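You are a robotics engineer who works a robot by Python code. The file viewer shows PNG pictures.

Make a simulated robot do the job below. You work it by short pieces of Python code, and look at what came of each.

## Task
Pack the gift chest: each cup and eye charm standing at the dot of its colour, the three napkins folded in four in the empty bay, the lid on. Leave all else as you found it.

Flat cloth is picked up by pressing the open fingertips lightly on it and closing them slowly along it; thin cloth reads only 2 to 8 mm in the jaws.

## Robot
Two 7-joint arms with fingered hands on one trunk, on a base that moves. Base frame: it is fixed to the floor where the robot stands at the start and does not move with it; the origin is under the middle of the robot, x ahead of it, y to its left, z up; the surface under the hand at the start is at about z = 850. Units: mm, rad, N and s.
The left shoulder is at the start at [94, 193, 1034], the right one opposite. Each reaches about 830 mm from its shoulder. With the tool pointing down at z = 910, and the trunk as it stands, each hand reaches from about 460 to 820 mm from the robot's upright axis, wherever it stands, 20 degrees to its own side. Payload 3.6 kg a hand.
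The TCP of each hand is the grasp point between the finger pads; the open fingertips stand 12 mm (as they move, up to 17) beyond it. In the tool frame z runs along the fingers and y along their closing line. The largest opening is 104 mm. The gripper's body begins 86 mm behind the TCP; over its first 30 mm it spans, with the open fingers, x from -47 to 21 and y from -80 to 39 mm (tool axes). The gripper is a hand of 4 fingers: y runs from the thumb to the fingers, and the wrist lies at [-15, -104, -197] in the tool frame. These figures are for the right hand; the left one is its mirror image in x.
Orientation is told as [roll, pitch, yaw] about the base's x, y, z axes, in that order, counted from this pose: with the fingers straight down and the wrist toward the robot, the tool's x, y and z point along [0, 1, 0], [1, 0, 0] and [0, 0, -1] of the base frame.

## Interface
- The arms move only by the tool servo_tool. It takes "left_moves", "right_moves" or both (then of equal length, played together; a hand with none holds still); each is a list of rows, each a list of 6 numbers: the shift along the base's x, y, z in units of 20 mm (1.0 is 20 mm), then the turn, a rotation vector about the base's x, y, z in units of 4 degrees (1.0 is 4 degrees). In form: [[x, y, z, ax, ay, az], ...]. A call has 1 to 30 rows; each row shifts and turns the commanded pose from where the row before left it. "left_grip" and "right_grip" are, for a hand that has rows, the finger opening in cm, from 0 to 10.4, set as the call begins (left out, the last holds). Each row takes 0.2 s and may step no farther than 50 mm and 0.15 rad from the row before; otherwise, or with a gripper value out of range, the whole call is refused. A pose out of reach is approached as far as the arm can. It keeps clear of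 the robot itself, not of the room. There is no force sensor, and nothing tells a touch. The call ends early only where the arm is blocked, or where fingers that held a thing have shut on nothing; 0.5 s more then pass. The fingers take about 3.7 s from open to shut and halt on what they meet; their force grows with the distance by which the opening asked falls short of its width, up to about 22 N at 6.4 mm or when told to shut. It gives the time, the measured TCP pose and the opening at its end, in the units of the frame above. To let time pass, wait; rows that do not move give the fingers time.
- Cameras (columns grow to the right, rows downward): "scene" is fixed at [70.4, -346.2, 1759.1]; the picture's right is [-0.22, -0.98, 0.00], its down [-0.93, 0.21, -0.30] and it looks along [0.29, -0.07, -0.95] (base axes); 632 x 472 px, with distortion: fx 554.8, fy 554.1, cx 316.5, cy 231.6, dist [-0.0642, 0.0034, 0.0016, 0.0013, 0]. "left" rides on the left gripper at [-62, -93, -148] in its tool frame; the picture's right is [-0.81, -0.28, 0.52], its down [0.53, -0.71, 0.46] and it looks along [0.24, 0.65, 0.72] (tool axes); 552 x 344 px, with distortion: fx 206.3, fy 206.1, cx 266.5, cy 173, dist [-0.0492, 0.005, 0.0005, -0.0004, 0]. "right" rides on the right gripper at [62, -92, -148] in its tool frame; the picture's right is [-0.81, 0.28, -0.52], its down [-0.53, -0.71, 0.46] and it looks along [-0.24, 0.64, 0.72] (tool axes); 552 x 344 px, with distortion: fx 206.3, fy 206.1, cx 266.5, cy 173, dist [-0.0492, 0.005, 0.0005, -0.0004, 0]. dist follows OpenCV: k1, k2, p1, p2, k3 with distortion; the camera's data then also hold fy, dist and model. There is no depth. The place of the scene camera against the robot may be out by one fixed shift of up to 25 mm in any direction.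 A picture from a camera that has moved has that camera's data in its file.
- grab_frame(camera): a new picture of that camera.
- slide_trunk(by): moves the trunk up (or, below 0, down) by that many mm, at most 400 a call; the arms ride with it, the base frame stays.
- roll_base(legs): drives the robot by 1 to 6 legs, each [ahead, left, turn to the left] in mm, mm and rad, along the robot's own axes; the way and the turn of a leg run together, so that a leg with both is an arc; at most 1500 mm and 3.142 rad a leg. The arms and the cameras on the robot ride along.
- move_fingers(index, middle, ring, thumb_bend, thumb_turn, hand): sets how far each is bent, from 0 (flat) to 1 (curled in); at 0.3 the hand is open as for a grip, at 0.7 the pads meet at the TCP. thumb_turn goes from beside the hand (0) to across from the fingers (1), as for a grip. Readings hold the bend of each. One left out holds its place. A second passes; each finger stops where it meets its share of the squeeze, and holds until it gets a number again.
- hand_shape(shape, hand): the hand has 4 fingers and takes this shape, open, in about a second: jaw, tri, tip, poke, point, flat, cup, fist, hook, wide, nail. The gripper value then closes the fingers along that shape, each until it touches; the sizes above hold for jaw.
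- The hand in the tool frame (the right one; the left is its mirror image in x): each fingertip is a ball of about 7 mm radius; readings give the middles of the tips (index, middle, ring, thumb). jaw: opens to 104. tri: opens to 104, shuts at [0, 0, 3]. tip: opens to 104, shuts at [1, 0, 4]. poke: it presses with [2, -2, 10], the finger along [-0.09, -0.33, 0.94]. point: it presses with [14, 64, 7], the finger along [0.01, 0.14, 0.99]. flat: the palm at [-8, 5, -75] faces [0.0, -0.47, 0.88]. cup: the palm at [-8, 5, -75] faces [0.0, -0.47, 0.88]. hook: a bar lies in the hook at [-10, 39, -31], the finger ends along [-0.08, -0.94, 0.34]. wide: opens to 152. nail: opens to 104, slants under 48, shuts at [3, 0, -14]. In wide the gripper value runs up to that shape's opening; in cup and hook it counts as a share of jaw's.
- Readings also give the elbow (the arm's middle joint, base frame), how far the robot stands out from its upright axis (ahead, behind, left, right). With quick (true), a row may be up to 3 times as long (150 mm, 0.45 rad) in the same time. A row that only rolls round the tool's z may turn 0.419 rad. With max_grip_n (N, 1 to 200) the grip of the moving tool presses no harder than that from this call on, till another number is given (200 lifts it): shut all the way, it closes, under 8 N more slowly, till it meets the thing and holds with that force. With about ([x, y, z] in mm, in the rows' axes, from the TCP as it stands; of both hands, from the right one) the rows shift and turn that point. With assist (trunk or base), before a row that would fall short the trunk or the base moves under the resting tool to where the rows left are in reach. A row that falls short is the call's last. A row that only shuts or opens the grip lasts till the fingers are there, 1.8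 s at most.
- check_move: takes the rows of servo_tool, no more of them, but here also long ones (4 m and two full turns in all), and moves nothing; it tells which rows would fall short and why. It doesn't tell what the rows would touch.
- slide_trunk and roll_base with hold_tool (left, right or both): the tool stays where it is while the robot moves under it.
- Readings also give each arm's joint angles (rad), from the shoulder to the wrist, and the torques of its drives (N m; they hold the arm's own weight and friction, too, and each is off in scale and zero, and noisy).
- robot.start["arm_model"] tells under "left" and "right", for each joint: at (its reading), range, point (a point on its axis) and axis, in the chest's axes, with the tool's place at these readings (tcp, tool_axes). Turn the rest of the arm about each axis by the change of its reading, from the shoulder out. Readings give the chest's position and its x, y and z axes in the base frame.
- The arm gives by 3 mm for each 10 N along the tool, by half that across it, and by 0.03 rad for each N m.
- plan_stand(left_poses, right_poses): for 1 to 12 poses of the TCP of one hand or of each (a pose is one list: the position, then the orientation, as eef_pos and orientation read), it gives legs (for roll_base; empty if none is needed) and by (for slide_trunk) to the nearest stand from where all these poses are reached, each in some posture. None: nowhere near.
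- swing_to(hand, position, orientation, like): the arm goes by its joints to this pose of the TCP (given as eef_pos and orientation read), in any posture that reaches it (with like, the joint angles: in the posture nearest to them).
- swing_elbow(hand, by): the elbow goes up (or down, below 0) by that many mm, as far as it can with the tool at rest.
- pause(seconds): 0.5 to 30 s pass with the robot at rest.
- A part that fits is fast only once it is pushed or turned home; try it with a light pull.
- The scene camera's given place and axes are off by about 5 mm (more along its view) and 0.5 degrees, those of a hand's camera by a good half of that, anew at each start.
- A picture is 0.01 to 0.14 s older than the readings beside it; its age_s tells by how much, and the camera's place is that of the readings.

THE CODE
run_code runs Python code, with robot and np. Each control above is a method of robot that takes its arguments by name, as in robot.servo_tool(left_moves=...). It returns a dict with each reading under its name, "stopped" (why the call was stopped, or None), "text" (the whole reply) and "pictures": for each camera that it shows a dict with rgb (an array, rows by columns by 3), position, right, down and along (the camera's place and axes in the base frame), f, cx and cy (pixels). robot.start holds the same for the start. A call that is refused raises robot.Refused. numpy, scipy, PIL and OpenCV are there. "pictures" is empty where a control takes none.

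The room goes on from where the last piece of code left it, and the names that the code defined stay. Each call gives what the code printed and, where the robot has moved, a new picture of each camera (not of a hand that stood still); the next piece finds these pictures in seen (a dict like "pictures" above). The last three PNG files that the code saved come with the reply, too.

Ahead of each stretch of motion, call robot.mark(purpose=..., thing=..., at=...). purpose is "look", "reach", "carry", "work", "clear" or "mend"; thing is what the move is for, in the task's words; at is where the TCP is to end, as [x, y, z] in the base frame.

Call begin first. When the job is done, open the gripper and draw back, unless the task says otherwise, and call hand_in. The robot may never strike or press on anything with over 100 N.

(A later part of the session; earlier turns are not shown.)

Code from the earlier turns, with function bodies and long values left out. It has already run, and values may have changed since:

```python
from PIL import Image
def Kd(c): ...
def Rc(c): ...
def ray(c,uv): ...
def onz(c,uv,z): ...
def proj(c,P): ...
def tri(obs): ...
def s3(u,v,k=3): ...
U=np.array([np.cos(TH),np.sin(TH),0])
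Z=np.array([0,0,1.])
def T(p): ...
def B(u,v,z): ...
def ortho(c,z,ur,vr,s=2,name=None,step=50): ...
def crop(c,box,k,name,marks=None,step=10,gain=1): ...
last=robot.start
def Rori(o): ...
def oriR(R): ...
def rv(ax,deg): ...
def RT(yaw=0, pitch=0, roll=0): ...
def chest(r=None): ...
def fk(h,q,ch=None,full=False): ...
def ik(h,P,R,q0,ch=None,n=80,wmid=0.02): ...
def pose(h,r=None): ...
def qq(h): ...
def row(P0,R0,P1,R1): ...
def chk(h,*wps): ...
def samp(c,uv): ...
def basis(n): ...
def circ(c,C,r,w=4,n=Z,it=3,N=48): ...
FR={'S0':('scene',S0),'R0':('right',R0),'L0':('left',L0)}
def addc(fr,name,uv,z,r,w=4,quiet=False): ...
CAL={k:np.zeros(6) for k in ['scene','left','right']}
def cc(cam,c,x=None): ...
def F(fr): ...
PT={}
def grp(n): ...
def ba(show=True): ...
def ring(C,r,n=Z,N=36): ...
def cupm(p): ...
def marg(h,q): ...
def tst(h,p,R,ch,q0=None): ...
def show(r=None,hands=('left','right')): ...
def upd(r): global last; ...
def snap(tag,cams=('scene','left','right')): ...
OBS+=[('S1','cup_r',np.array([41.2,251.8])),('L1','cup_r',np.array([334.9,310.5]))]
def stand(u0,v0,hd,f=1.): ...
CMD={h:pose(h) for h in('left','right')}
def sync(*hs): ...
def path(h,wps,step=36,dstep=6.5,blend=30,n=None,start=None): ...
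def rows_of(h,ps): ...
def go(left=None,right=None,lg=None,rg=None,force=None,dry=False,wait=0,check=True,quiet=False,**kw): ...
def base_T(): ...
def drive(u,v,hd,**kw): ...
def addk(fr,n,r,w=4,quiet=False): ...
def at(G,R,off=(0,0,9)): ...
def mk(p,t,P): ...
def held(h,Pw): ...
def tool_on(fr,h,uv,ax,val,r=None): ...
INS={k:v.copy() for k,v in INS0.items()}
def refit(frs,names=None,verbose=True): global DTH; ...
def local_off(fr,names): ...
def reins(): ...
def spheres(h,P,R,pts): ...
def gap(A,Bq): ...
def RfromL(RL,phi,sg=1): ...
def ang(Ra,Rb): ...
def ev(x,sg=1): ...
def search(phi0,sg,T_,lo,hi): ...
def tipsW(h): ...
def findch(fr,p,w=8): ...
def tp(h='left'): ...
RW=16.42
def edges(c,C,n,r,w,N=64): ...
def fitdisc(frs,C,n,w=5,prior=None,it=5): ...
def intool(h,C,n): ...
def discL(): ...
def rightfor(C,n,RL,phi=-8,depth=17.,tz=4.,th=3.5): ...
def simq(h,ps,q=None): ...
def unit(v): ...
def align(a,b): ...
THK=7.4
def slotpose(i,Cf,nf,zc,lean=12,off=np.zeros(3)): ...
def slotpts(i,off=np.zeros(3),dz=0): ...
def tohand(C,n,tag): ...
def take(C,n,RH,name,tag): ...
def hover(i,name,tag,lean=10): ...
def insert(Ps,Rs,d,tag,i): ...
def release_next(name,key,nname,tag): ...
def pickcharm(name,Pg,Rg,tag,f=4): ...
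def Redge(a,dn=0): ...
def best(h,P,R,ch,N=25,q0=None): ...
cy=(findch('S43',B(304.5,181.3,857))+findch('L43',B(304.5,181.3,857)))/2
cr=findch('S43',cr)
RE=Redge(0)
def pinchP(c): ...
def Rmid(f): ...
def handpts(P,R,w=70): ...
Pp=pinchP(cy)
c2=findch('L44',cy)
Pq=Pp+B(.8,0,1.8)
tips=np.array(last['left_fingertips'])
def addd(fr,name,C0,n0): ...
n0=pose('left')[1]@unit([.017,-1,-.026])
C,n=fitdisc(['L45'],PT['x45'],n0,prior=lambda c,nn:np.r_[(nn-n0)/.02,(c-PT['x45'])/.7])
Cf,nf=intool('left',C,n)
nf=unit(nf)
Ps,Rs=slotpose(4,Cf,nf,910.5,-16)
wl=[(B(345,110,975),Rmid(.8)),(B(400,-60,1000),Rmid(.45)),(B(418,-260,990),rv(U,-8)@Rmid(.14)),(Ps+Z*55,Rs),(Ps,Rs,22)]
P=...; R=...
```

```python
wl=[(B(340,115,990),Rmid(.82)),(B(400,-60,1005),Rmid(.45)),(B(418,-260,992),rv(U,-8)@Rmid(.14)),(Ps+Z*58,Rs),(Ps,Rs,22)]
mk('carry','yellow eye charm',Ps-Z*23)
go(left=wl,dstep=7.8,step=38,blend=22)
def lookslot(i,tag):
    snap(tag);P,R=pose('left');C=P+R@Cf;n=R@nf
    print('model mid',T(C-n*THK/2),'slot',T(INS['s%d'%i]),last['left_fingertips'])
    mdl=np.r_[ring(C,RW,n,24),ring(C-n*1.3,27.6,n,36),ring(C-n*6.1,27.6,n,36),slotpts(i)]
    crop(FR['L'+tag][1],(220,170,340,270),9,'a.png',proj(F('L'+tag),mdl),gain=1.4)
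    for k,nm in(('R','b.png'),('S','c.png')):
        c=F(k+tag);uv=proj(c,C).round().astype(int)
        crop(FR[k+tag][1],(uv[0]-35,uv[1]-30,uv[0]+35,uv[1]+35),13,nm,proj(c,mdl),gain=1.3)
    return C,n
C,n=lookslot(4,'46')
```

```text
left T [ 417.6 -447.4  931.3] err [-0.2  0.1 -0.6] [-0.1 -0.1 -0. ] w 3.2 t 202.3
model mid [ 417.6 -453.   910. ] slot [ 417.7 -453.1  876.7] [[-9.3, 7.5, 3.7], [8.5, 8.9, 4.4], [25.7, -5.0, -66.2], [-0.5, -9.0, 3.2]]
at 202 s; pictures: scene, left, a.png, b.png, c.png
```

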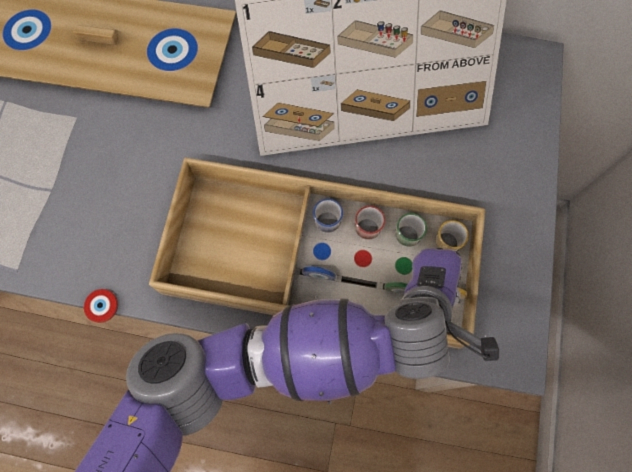

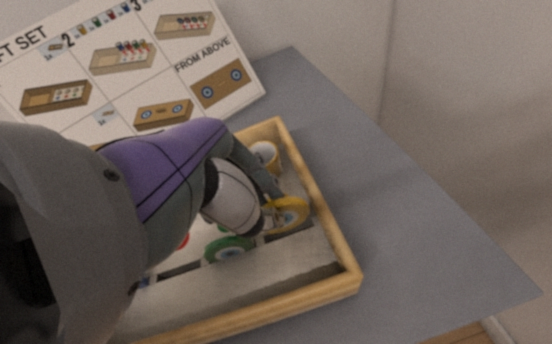

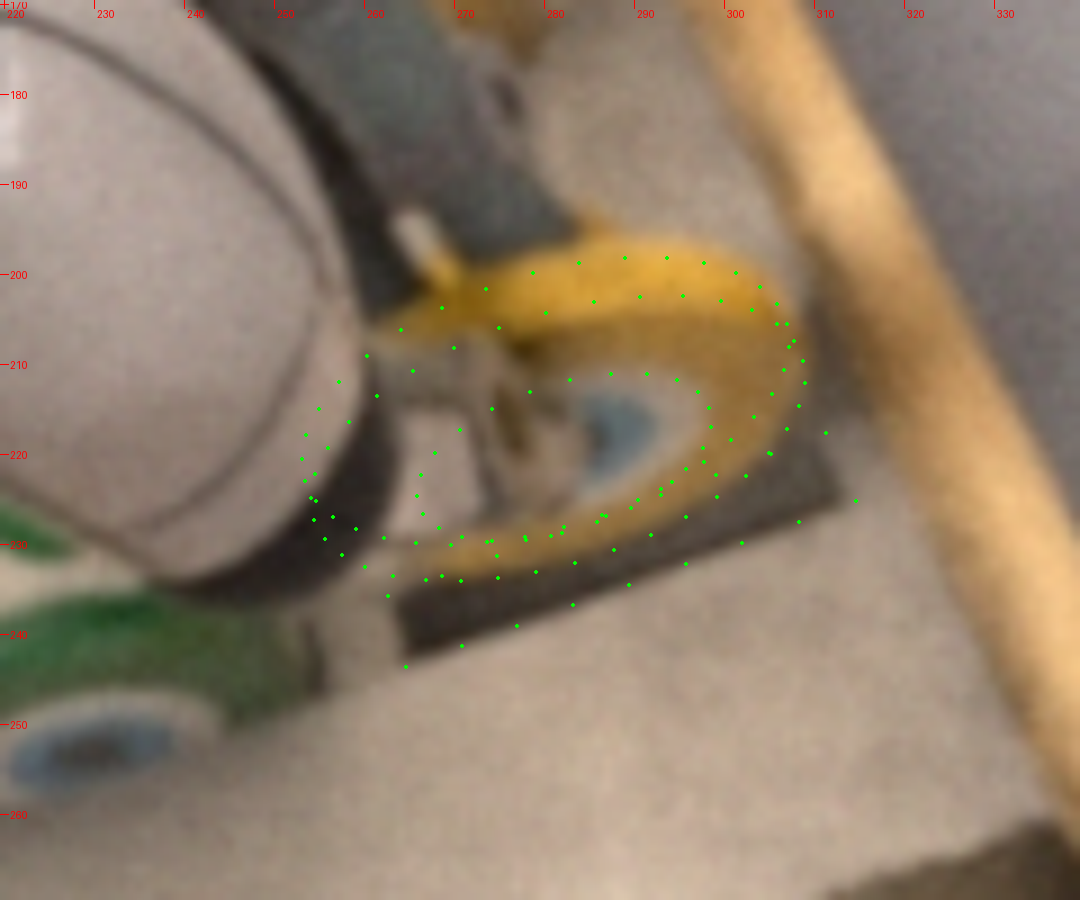

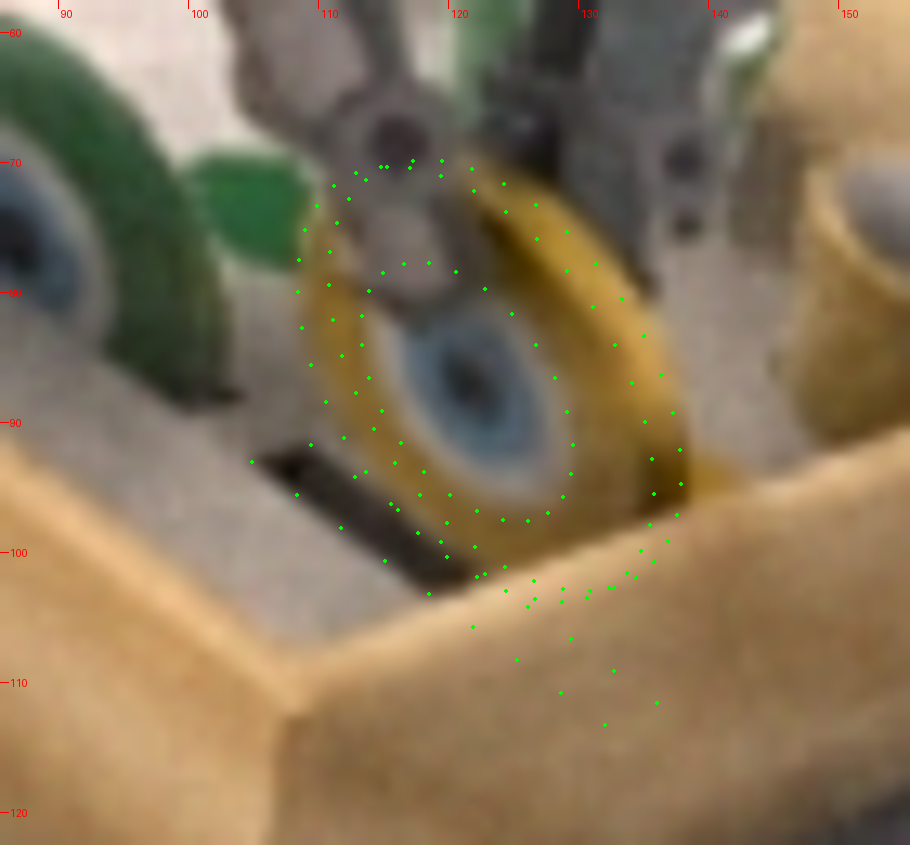

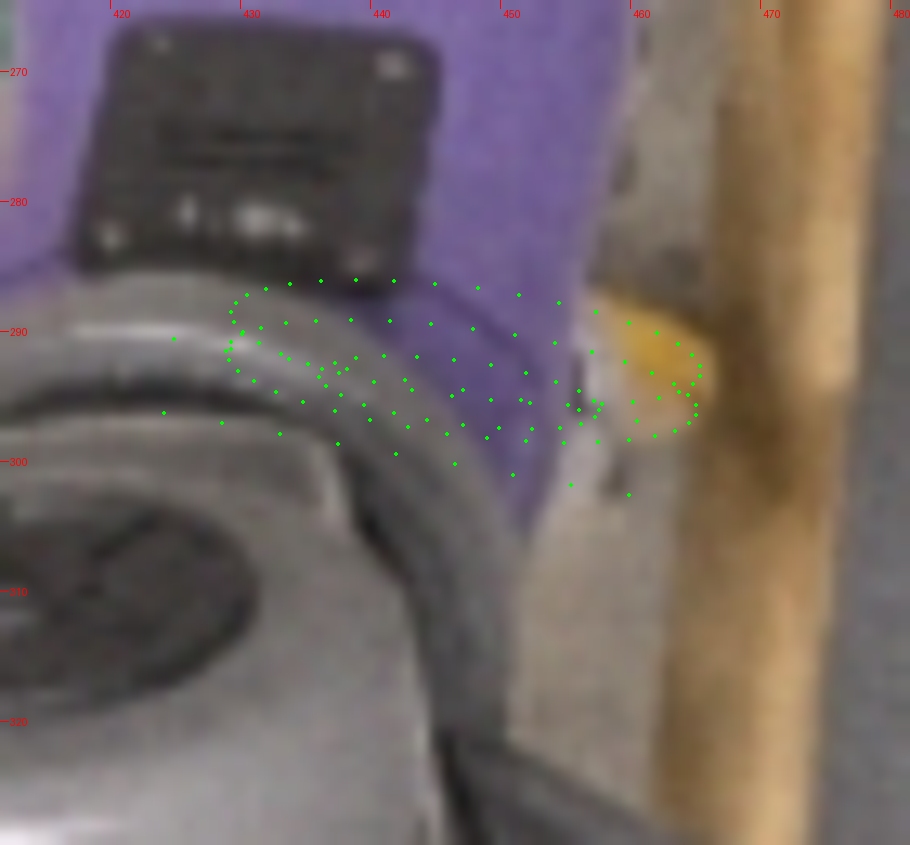

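```python
def insertL(Ps,Rs,d,tag,i):
    go(left=[(Ps+d-Z*3,Rs,3),(Ps+d-Z*23,Rs,7)],blend=0)
    P,R=pose('left');C=P+R@Cf;n=R@nf;print('model mid',T(C-n*THK/2),last['left_fingertips'])
    snap(tag,('left','right'))
    crop(FR['L'+tag][1],(220,170,340,270),7,'a.png',proj(F('L'+tag),np.r_[ring(C,RW,n,24),slotpts(i)]),gain=1.4)
insertL(Ps,Rs,B(-.5,.4,0),'47',4)
```

```text
left T [ 417.3 -447.3  909.4] err [-0.1 -0.1  0.5] [ 0.  -0.1 -0. ] w 3.2 t 203.8
model mid [ 417.1 -452.8  888. ] [[-9.3, 7.5, 3.7], [8.5, 8.9, 4.4], [25.7, -5.0, -66.2], [-0.5, -9.0, 3.2]]
at 204 s; pictures: scene, left, a.png
```

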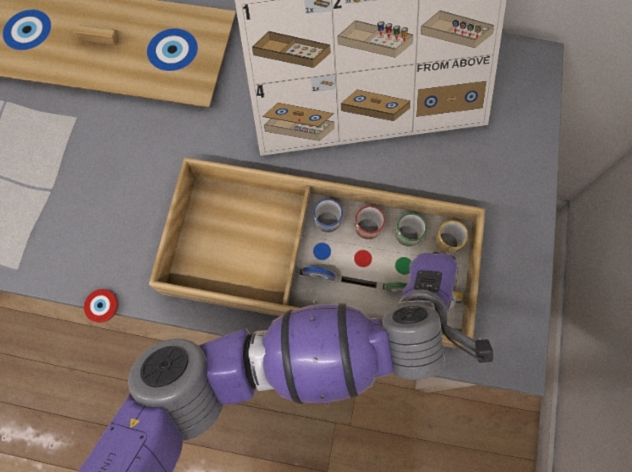

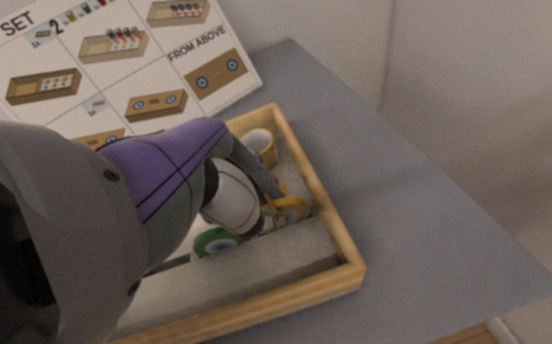

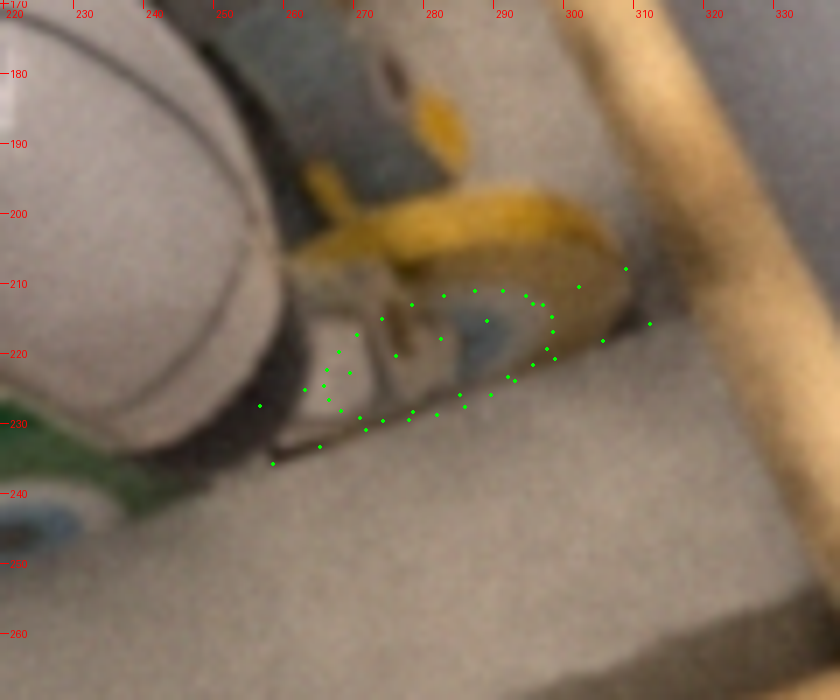

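```python
Pd,Rs=CMD['left'];mk('clear','yellow eye charm',Pd+Z*45)
go(left=[],lg=22)
cr=PT['ch_r2'];Pp=pinchP(cr)+B(0,0,1.8)
wl=[(Pd+Z*45,Rs,22),(Pd+B(0,40,78),Rs),(B(418,-260,995),rv(U,-8)@Rmid(.14)),(B(400,-60,1005),Rmid(.45)),(B(335,75,985),Rmid(.8)),(B(262,100,925),Rmid(.97)),(B(243,94,880),RE),(Pp-U*40,RE,22)]
for P,R in path('left',wl,dstep=7.8,step=40,blend=15)[::2]:
    q=T(handpts(P,R,32));low=q[q[:,2]<870];print(T(P),round(q[:,2].min()),round(low[:,0].max()) if len(low) else '-')
for o in simq('left',path('left',wl,dstep=7.8,step=40,blend=15))[-12::2]: print(o)
def longchk(h,wl): return chk(h,*[(w[0],w[1]) for w in wl])['text'].split('\n')[0]
print(longchk('left',wl+[(Pp,RE)]))
```

```text
left T [ 417.4 -447.1  908.7] err [ 0.   0.1 -0.2] [-0.1 -0.1 -0. ] w 19.8 t 205.2
[ 417.4 -447.2  919.9] 896 -
[ 417.4 -435.9  963.2] 939 -
[ 417.5 -368.8  989. ] 970 -
[ 417.8 -297.4  992.9] 980 -
[ 415.8 -235.8  996.2] 978 -
[ 411.3 -185.   998.7] 974 -
[ 406.7 -134.2 1001.3] 971 -
[ 402.1  -83.4 1003.8] 968 -
[ 391.3  -41.9 1002.3] 963 -
[375.1  -8.3 997.3] 951 -
[358.9  25.3 992.4] 937 -
[342.8  58.9 987.4] 926 -
[315.6  81.6 969. ] 904 -
[278.2  94.5 938.3] 874 -
[245.2  94.7 884.1] 822 256
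[242.5  93.8 855.5] 794 253
([1.78, 1.16, -1.62, 2.35, 0.48, -1.37, -0.54], np.float64(0.0), [88.0, 203.0, 1178.0])
([1.71, 1.33, -1.65, 2.41, 0.36, -1.24, -0.81], np.float64(0.0), [38.0, 227.0, 1181.0])
([1.61, 1.52, -1.65, 2.44, 0.24, -1.05, -1.07], np.float64(0.0), [-17.0, 242.0, 1192.0])
([1.43, 1.64, -1.71, 2.46, -0.06, -0.89, -1.17], np.float64(0.0), [-55.0, 247.0, 1205.0])
([1.26, 1.71, -1.79, 2.41, -0.44, -0.79, -1.16], np.float64(0.0), [-73.0, 247.0, 1216.0])
([1.11, 1.58, -1.83, 2.28, -0.68, -0.86, -1.05], np.float64(0.0), [-47.0, 246.0, 1186.0])
every row is in reach
at 205 s; pictures: scene, left
```

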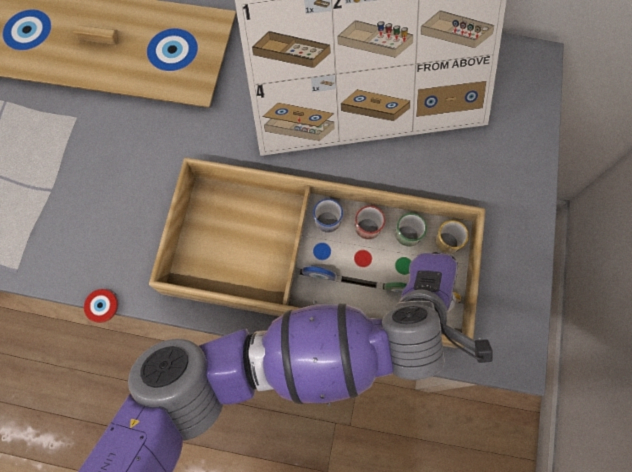

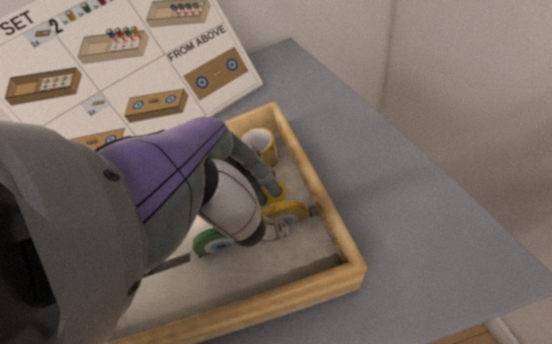

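```python
wl=[(Pd+Z*45,Rs,22),(Pd+B(0,40,78),Rs),(B(418,-260,995),rv(U,-8)@Rmid(.14)),(B(400,-60,1005),Rmid(.45)),(B(335,85,985),Rmid(.8)),(B(255,115,928),Rmid(.97)),(B(241,99,880),RE),(Pp-U*40,RE,22)]
mk('reach','red eye charm',Pp)
go(left=wl,dstep=7.8,step=40,blend=15,lg=31)
snap('48',('left','scene'))
C,n=fitdisc(['L48'],cr,Z,prior=lambda c,nn:np.r_[(nn-Z)/.01,(c-cr)[:2]/1.]);print(T(C),T(cr),intool('left',C,n));findch('S48',cr)
crop(FR['L48'][1],(220,160,360,280),7,'a.png',proj(F('L48'),np.r_[ring(cr,RW),ring(cr-Z*1.5,27.5),[B(297.7,v,850.3) for v in range(60,200,10)]]),gain=1.1)
crop(FR['S48'][1],(280,190,490,350),6,'b.png',gain=1.2)
```

```text
left T [243.2  94.  855.7] err [0.7 0.2 0.2] [-0.1 -0.1  0.2] w 29.2 t 212.4
  fit n [46] med 0.1
[305.3  94.  857.4] [305.   93.8 857.6] (array([ 0.3, -1.6, 62.1]), [-0.007, -1.0, -0.015])
S48 charm [304.9  93.7 857.6] 16.4 0.12
at 212 s; pictures: scene, left, a.png, b.png
```

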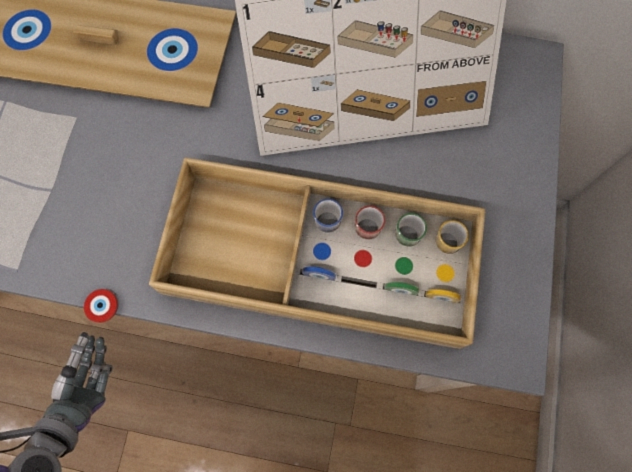

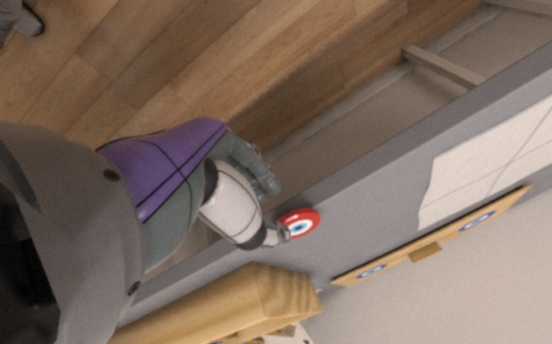

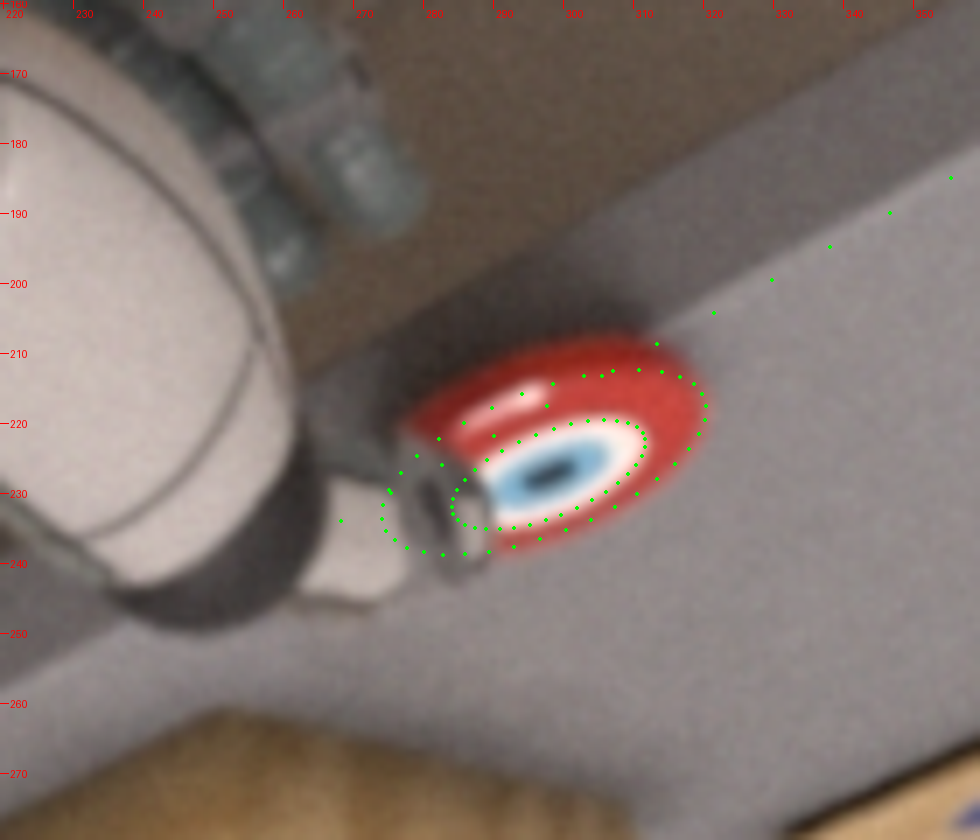

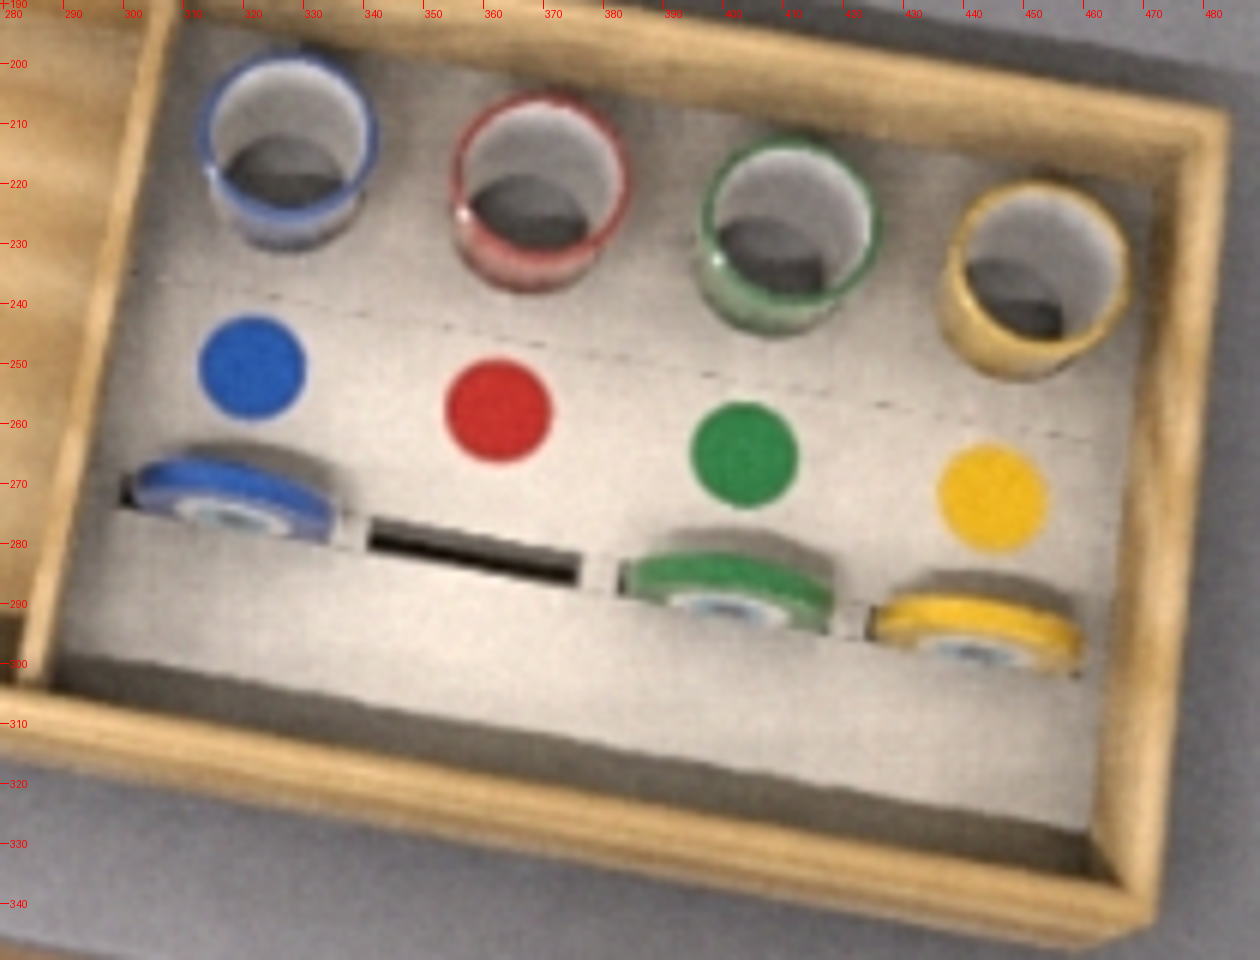

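```python
Pq=Pp+B(-.3,0,-1.1)
go(left=[(Pq,RE)],step=15)
go(left=[],lg=0,force=10);print(last['left_fingertips'])
tips=np.array(last['left_fingertips']);assert 15.5<tips[:2,1].mean()-tips[3,1]<23
mk('carry','red eye charm',INS['s2'])
go(left=[(Pq+Z*12,RE,8),(Pq+B(10,3,55),RE,22)],blend=0)
snap('49',('left','scene'));P,R=pose('left')
C,n=fitdisc(['L49','S49'],P+R@[0,-4,22],Z);print(T(C),intool('left',C,n));ns=[]
for fr in('L49','S49'):
    c_,n_=fitdisc([fr],C,n,prior=lambda c,nn:(c-C)/1.);print(fr,intool('left',c_,n_));ns.append(n_)
Cf,nf=intool('left',C,unit(np.mean(ns,0)));nf=unit(nf)
crop(FR['L49'][1],(220,160,340,280),8,'a.png',proj(F('L49'),np.r_[ring(C,RW,n),ring(C-n*1.3,27.6,n),ring(C-n*6.1,27.6,n)]))
```

```text
left T [282.8  93.9 853.9] err [ 0.6  0.1 -0.5] [-0.1  0.   0.2] w 29.2 t 213.7
left T [282.6  94.4 854.1] err [ 0.5  0.6 -0.3] [-0.1  0.1  0.2] w 3.0 t 215.4
[[-8.3, 7.2, 4.3], [9.1, 7.6, 3.9], [25.0, -7.2, -61.1], [-0.1, -10.1, 3.4]]
left T [292.6  97.5 909.2] err [ 0.5  0.7 -0.2] [-0.1  0.2  0.3] w 3.0 t 216.7
  fit n [30, 55] med 0.26
[314.   95.8 913.9] (array([ 1.9, -4.8, 21.4]), [0.02, -1.0, -0.024])
  fit n [32] med 0.07
L49 (array([ 0.8, -5. , 21.6]), [0.014, -1.0, -0.003])
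  fit n [55] med 0.1
S49 (array([ 1.6, -3.8, 21.4]), [0.022, -0.999, 0.048])
at 217 s; pictures: scene, left, a.png
```

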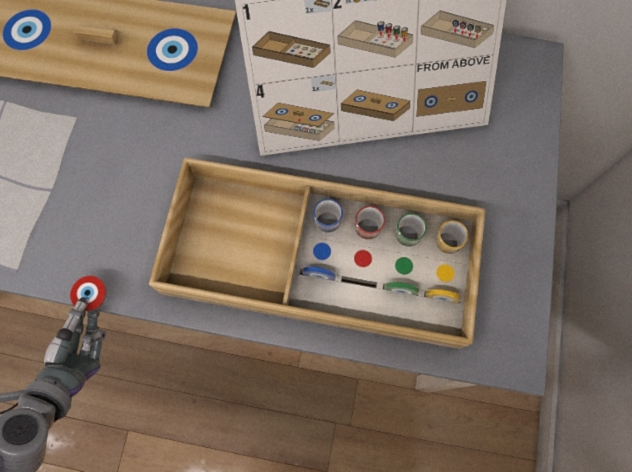

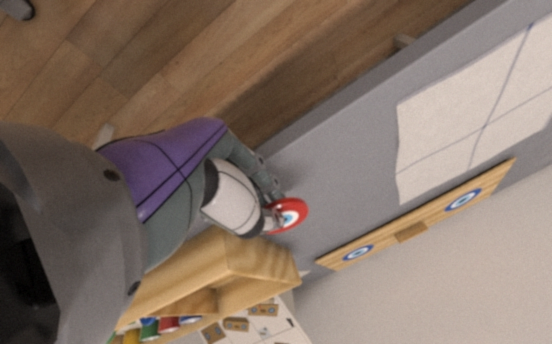

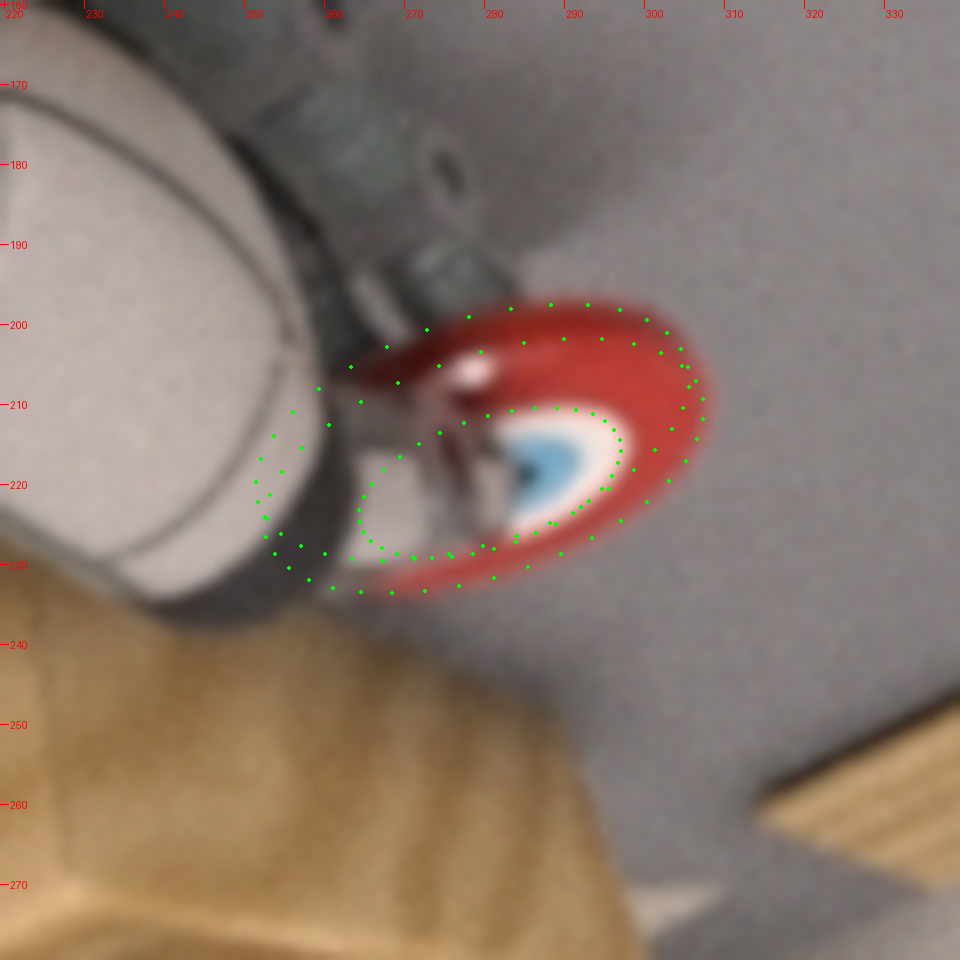

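```python
Cf=np.array([.5,-4.4,21.7]);nf=unit([.018,-1,0.])
Ps,Rs=slotpose(2,Cf,nf,910.5,-10)
wl=[(B(335,85,988),Rmid(.84)),(B(400,-50,1005),Rmid(.48)),(B(418,-210,995),rv(U,-5)@Rmid(.17)),(Ps+Z*58,Rs),(Ps,Rs,22)]
mk('carry','red eye charm',Ps-Z*23)
go(left=wl,dstep=7.8,step=38,blend=22)
C,n=lookslot(2,'50')
```

```text
left T [ 418.4 -312.7  931.3] err [ 0.4  1.  -0.6] [ 0.  -0.  -0.1] w 3.0 t 222.7
model mid [ 417.7 -316.   909.9] slot [ 417.3 -317.   876.7] [[-8.3, 7.2, 4.3], [9.1, 7.6, 3.9], [24.3, -3.6, -65.6], [-0.1, -10.1, 3.4]]
at 223 s; pictures: scene, left, a.png, b.png, c.png
```

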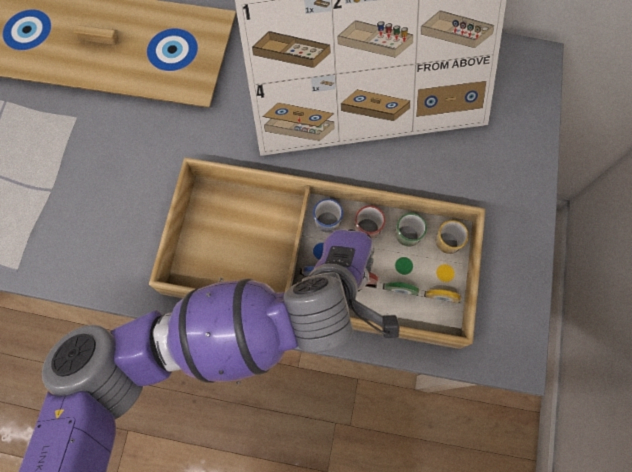

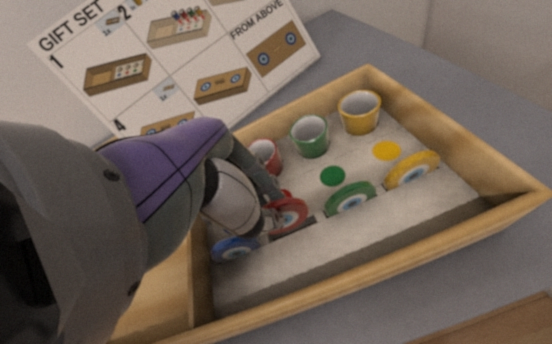

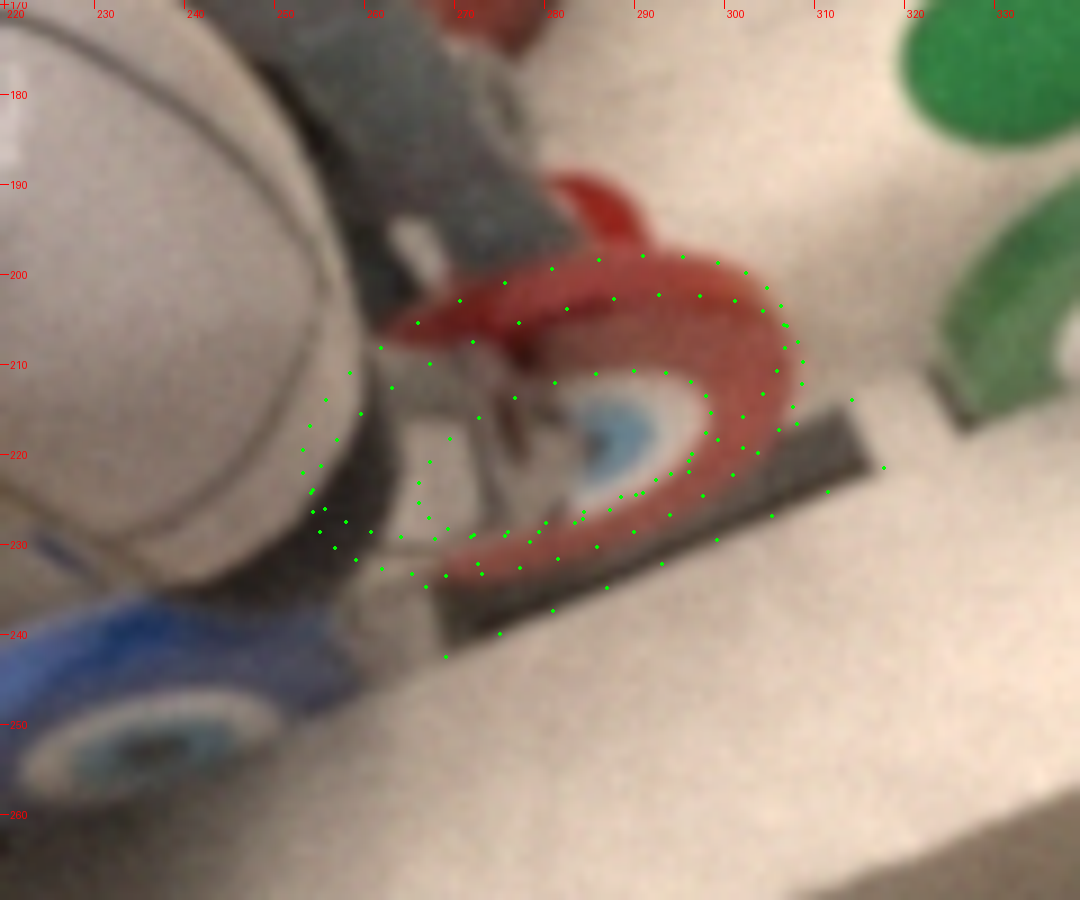

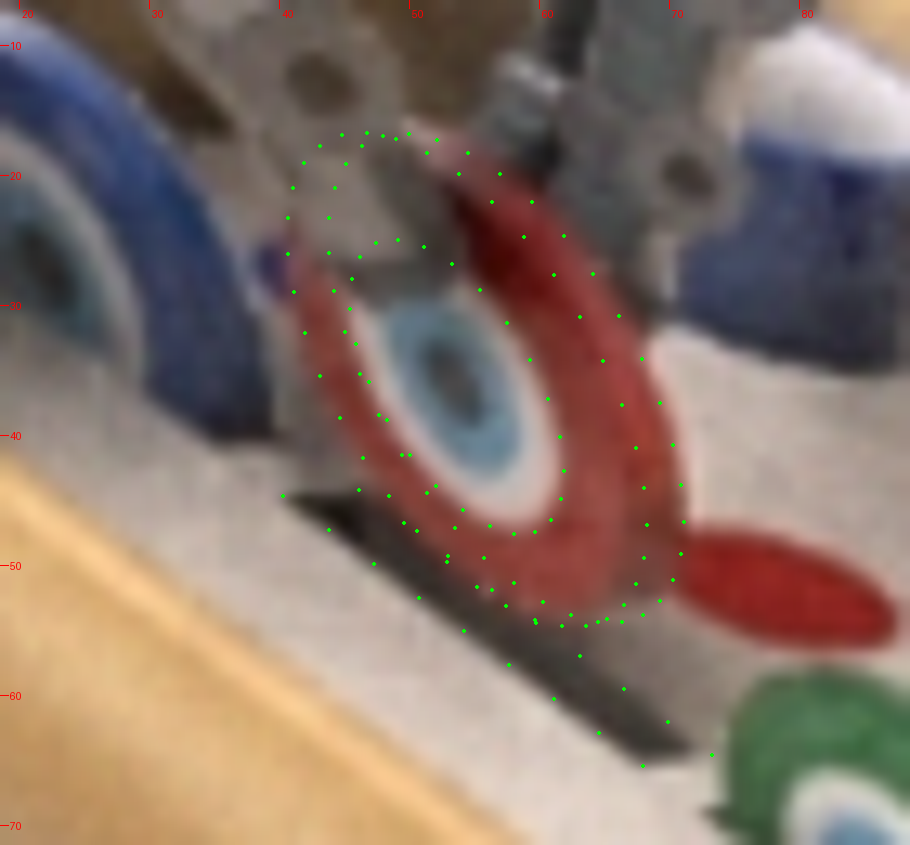

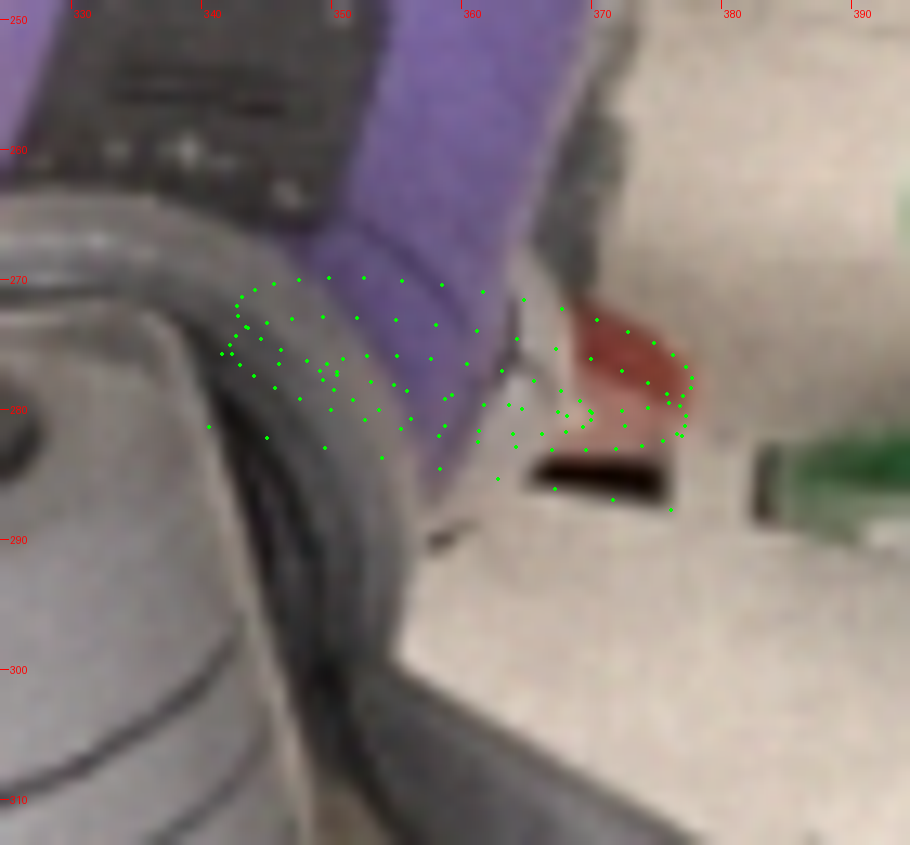

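```python
insertL(Ps,Rs,B(-.4,-.6,0),'51',2)
Pd,Rs=CMD['left'];assert abs(pose('left')[0][2]-Pd[2])<1.5
mk('clear','red eye charm',Pd+Z*45)
go(left=[],lg=22)
go(left=[(Pd+Z*45,Rs,22),(B(390,-130,1090),RT(0,10))],blend=20,lg=30)
snap('52')
crop(FR['S52'][1],(280,190,490,350),6,'b.png',gain=1.2)
crop(FR['L45'][1],(300,40,552,260),5,'c.png',gain=1.1)
```

```text
left T [ 417.8 -314.   909.2] err [0.1 0.2 0.3] [ 0.  -0.1 -0.2] w 3.0 t 224.3
model mid [ 417.1 -317.4  887.8] [[-7.6, 8.3, 3.8], [9.1, 7.6, 3.9], [24.3, -3.6, -65.6], [-0.1, -10.1, 3.4]]
left T [ 418.1 -313.8  909.3] err [0.5 0.5 0.4] [ 0.  -0.1 -0.1] w 19.6 t 225.7
left T [ 390.2 -128.8 1091.1] err [0.2 1.2 1.1] [-0.1 -0.2  0. ] w 26.5 t 228.1
at 228 s; pictures: scene, left, a.png, b.png, c.png
```

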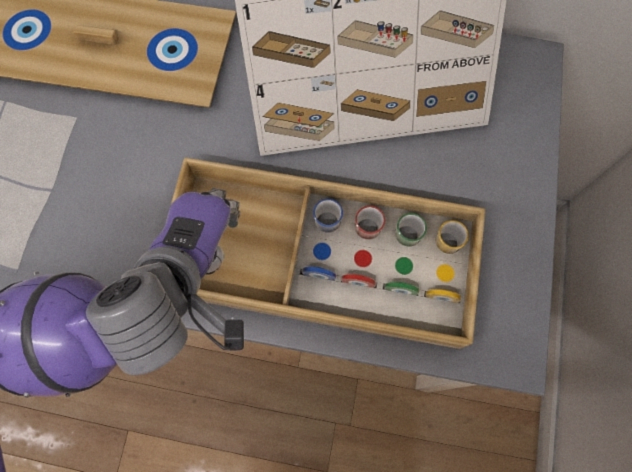

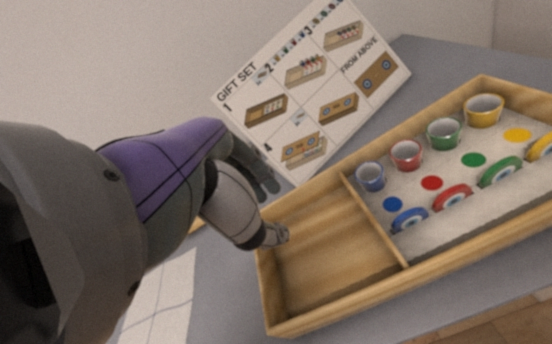

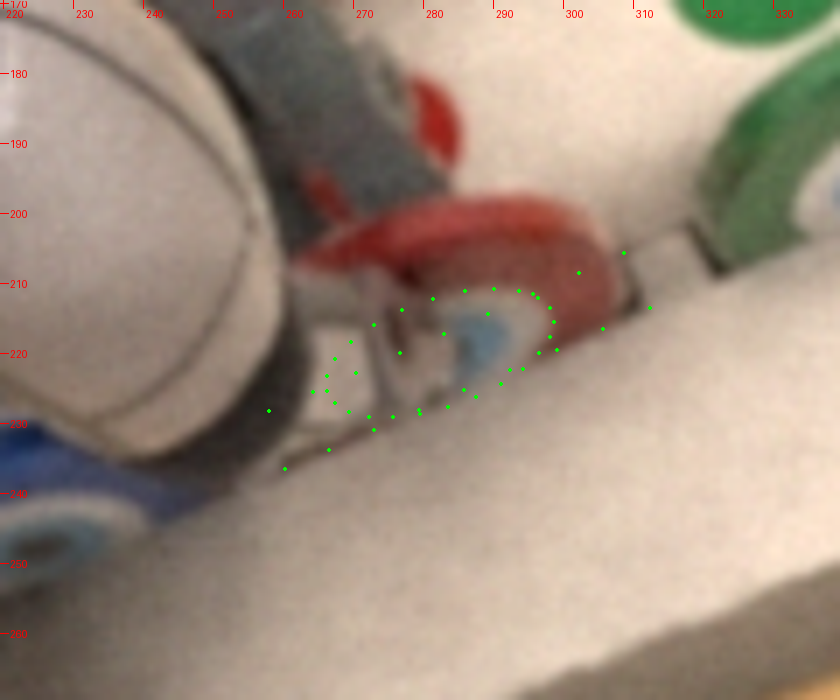

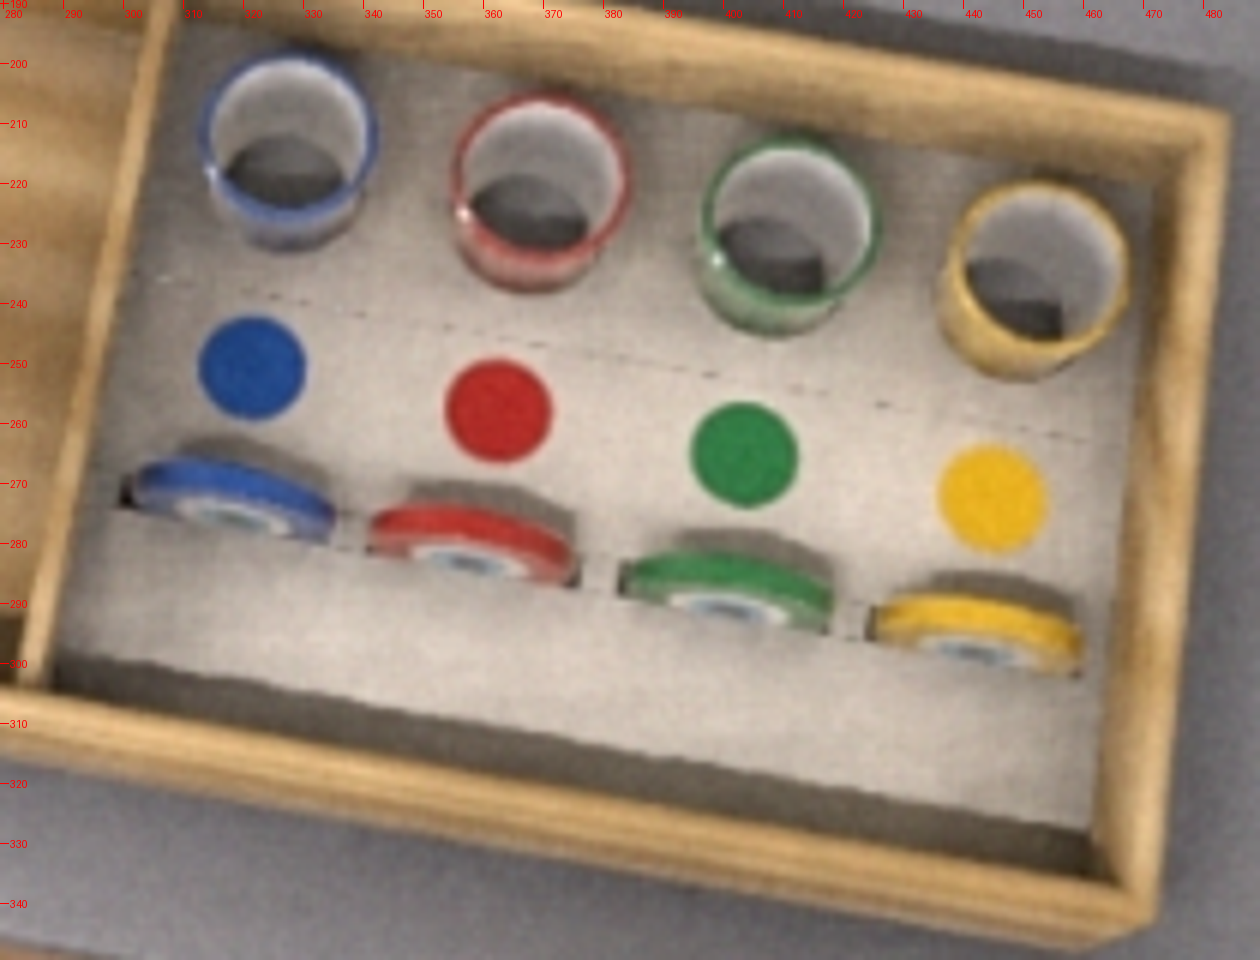

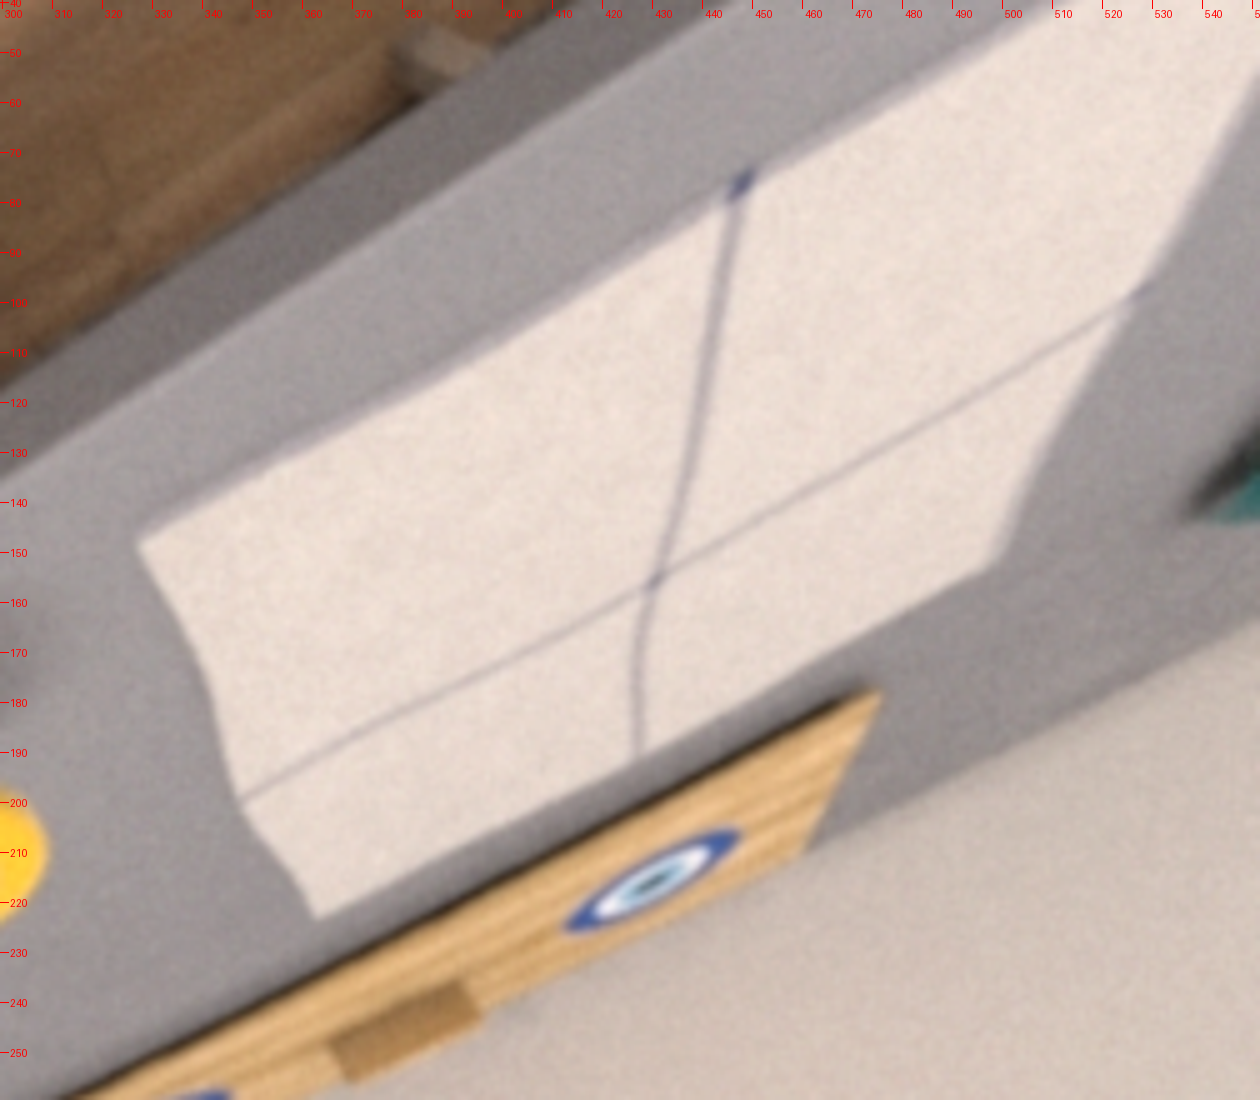

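```python
ims=[ortho(F(f),0,(-600,500),(-700,1300),.35) for f in('S52','L1','L2','L44','L43','R25','R8','R34')]
I=np.concatenate([np.concatenate(ims[i:i+2],1) for i in range(0,8,2)],0);Image.fromarray(I).save('a.png')
crop(FR['R8'][1],(120,0,270,70),10,'b.png',gain=1.2)
print(last['stands out'])
```

```text
[570.0, 260.0, 470.0, 580.0]
at 228 s; pictures: a.png, b.png
```

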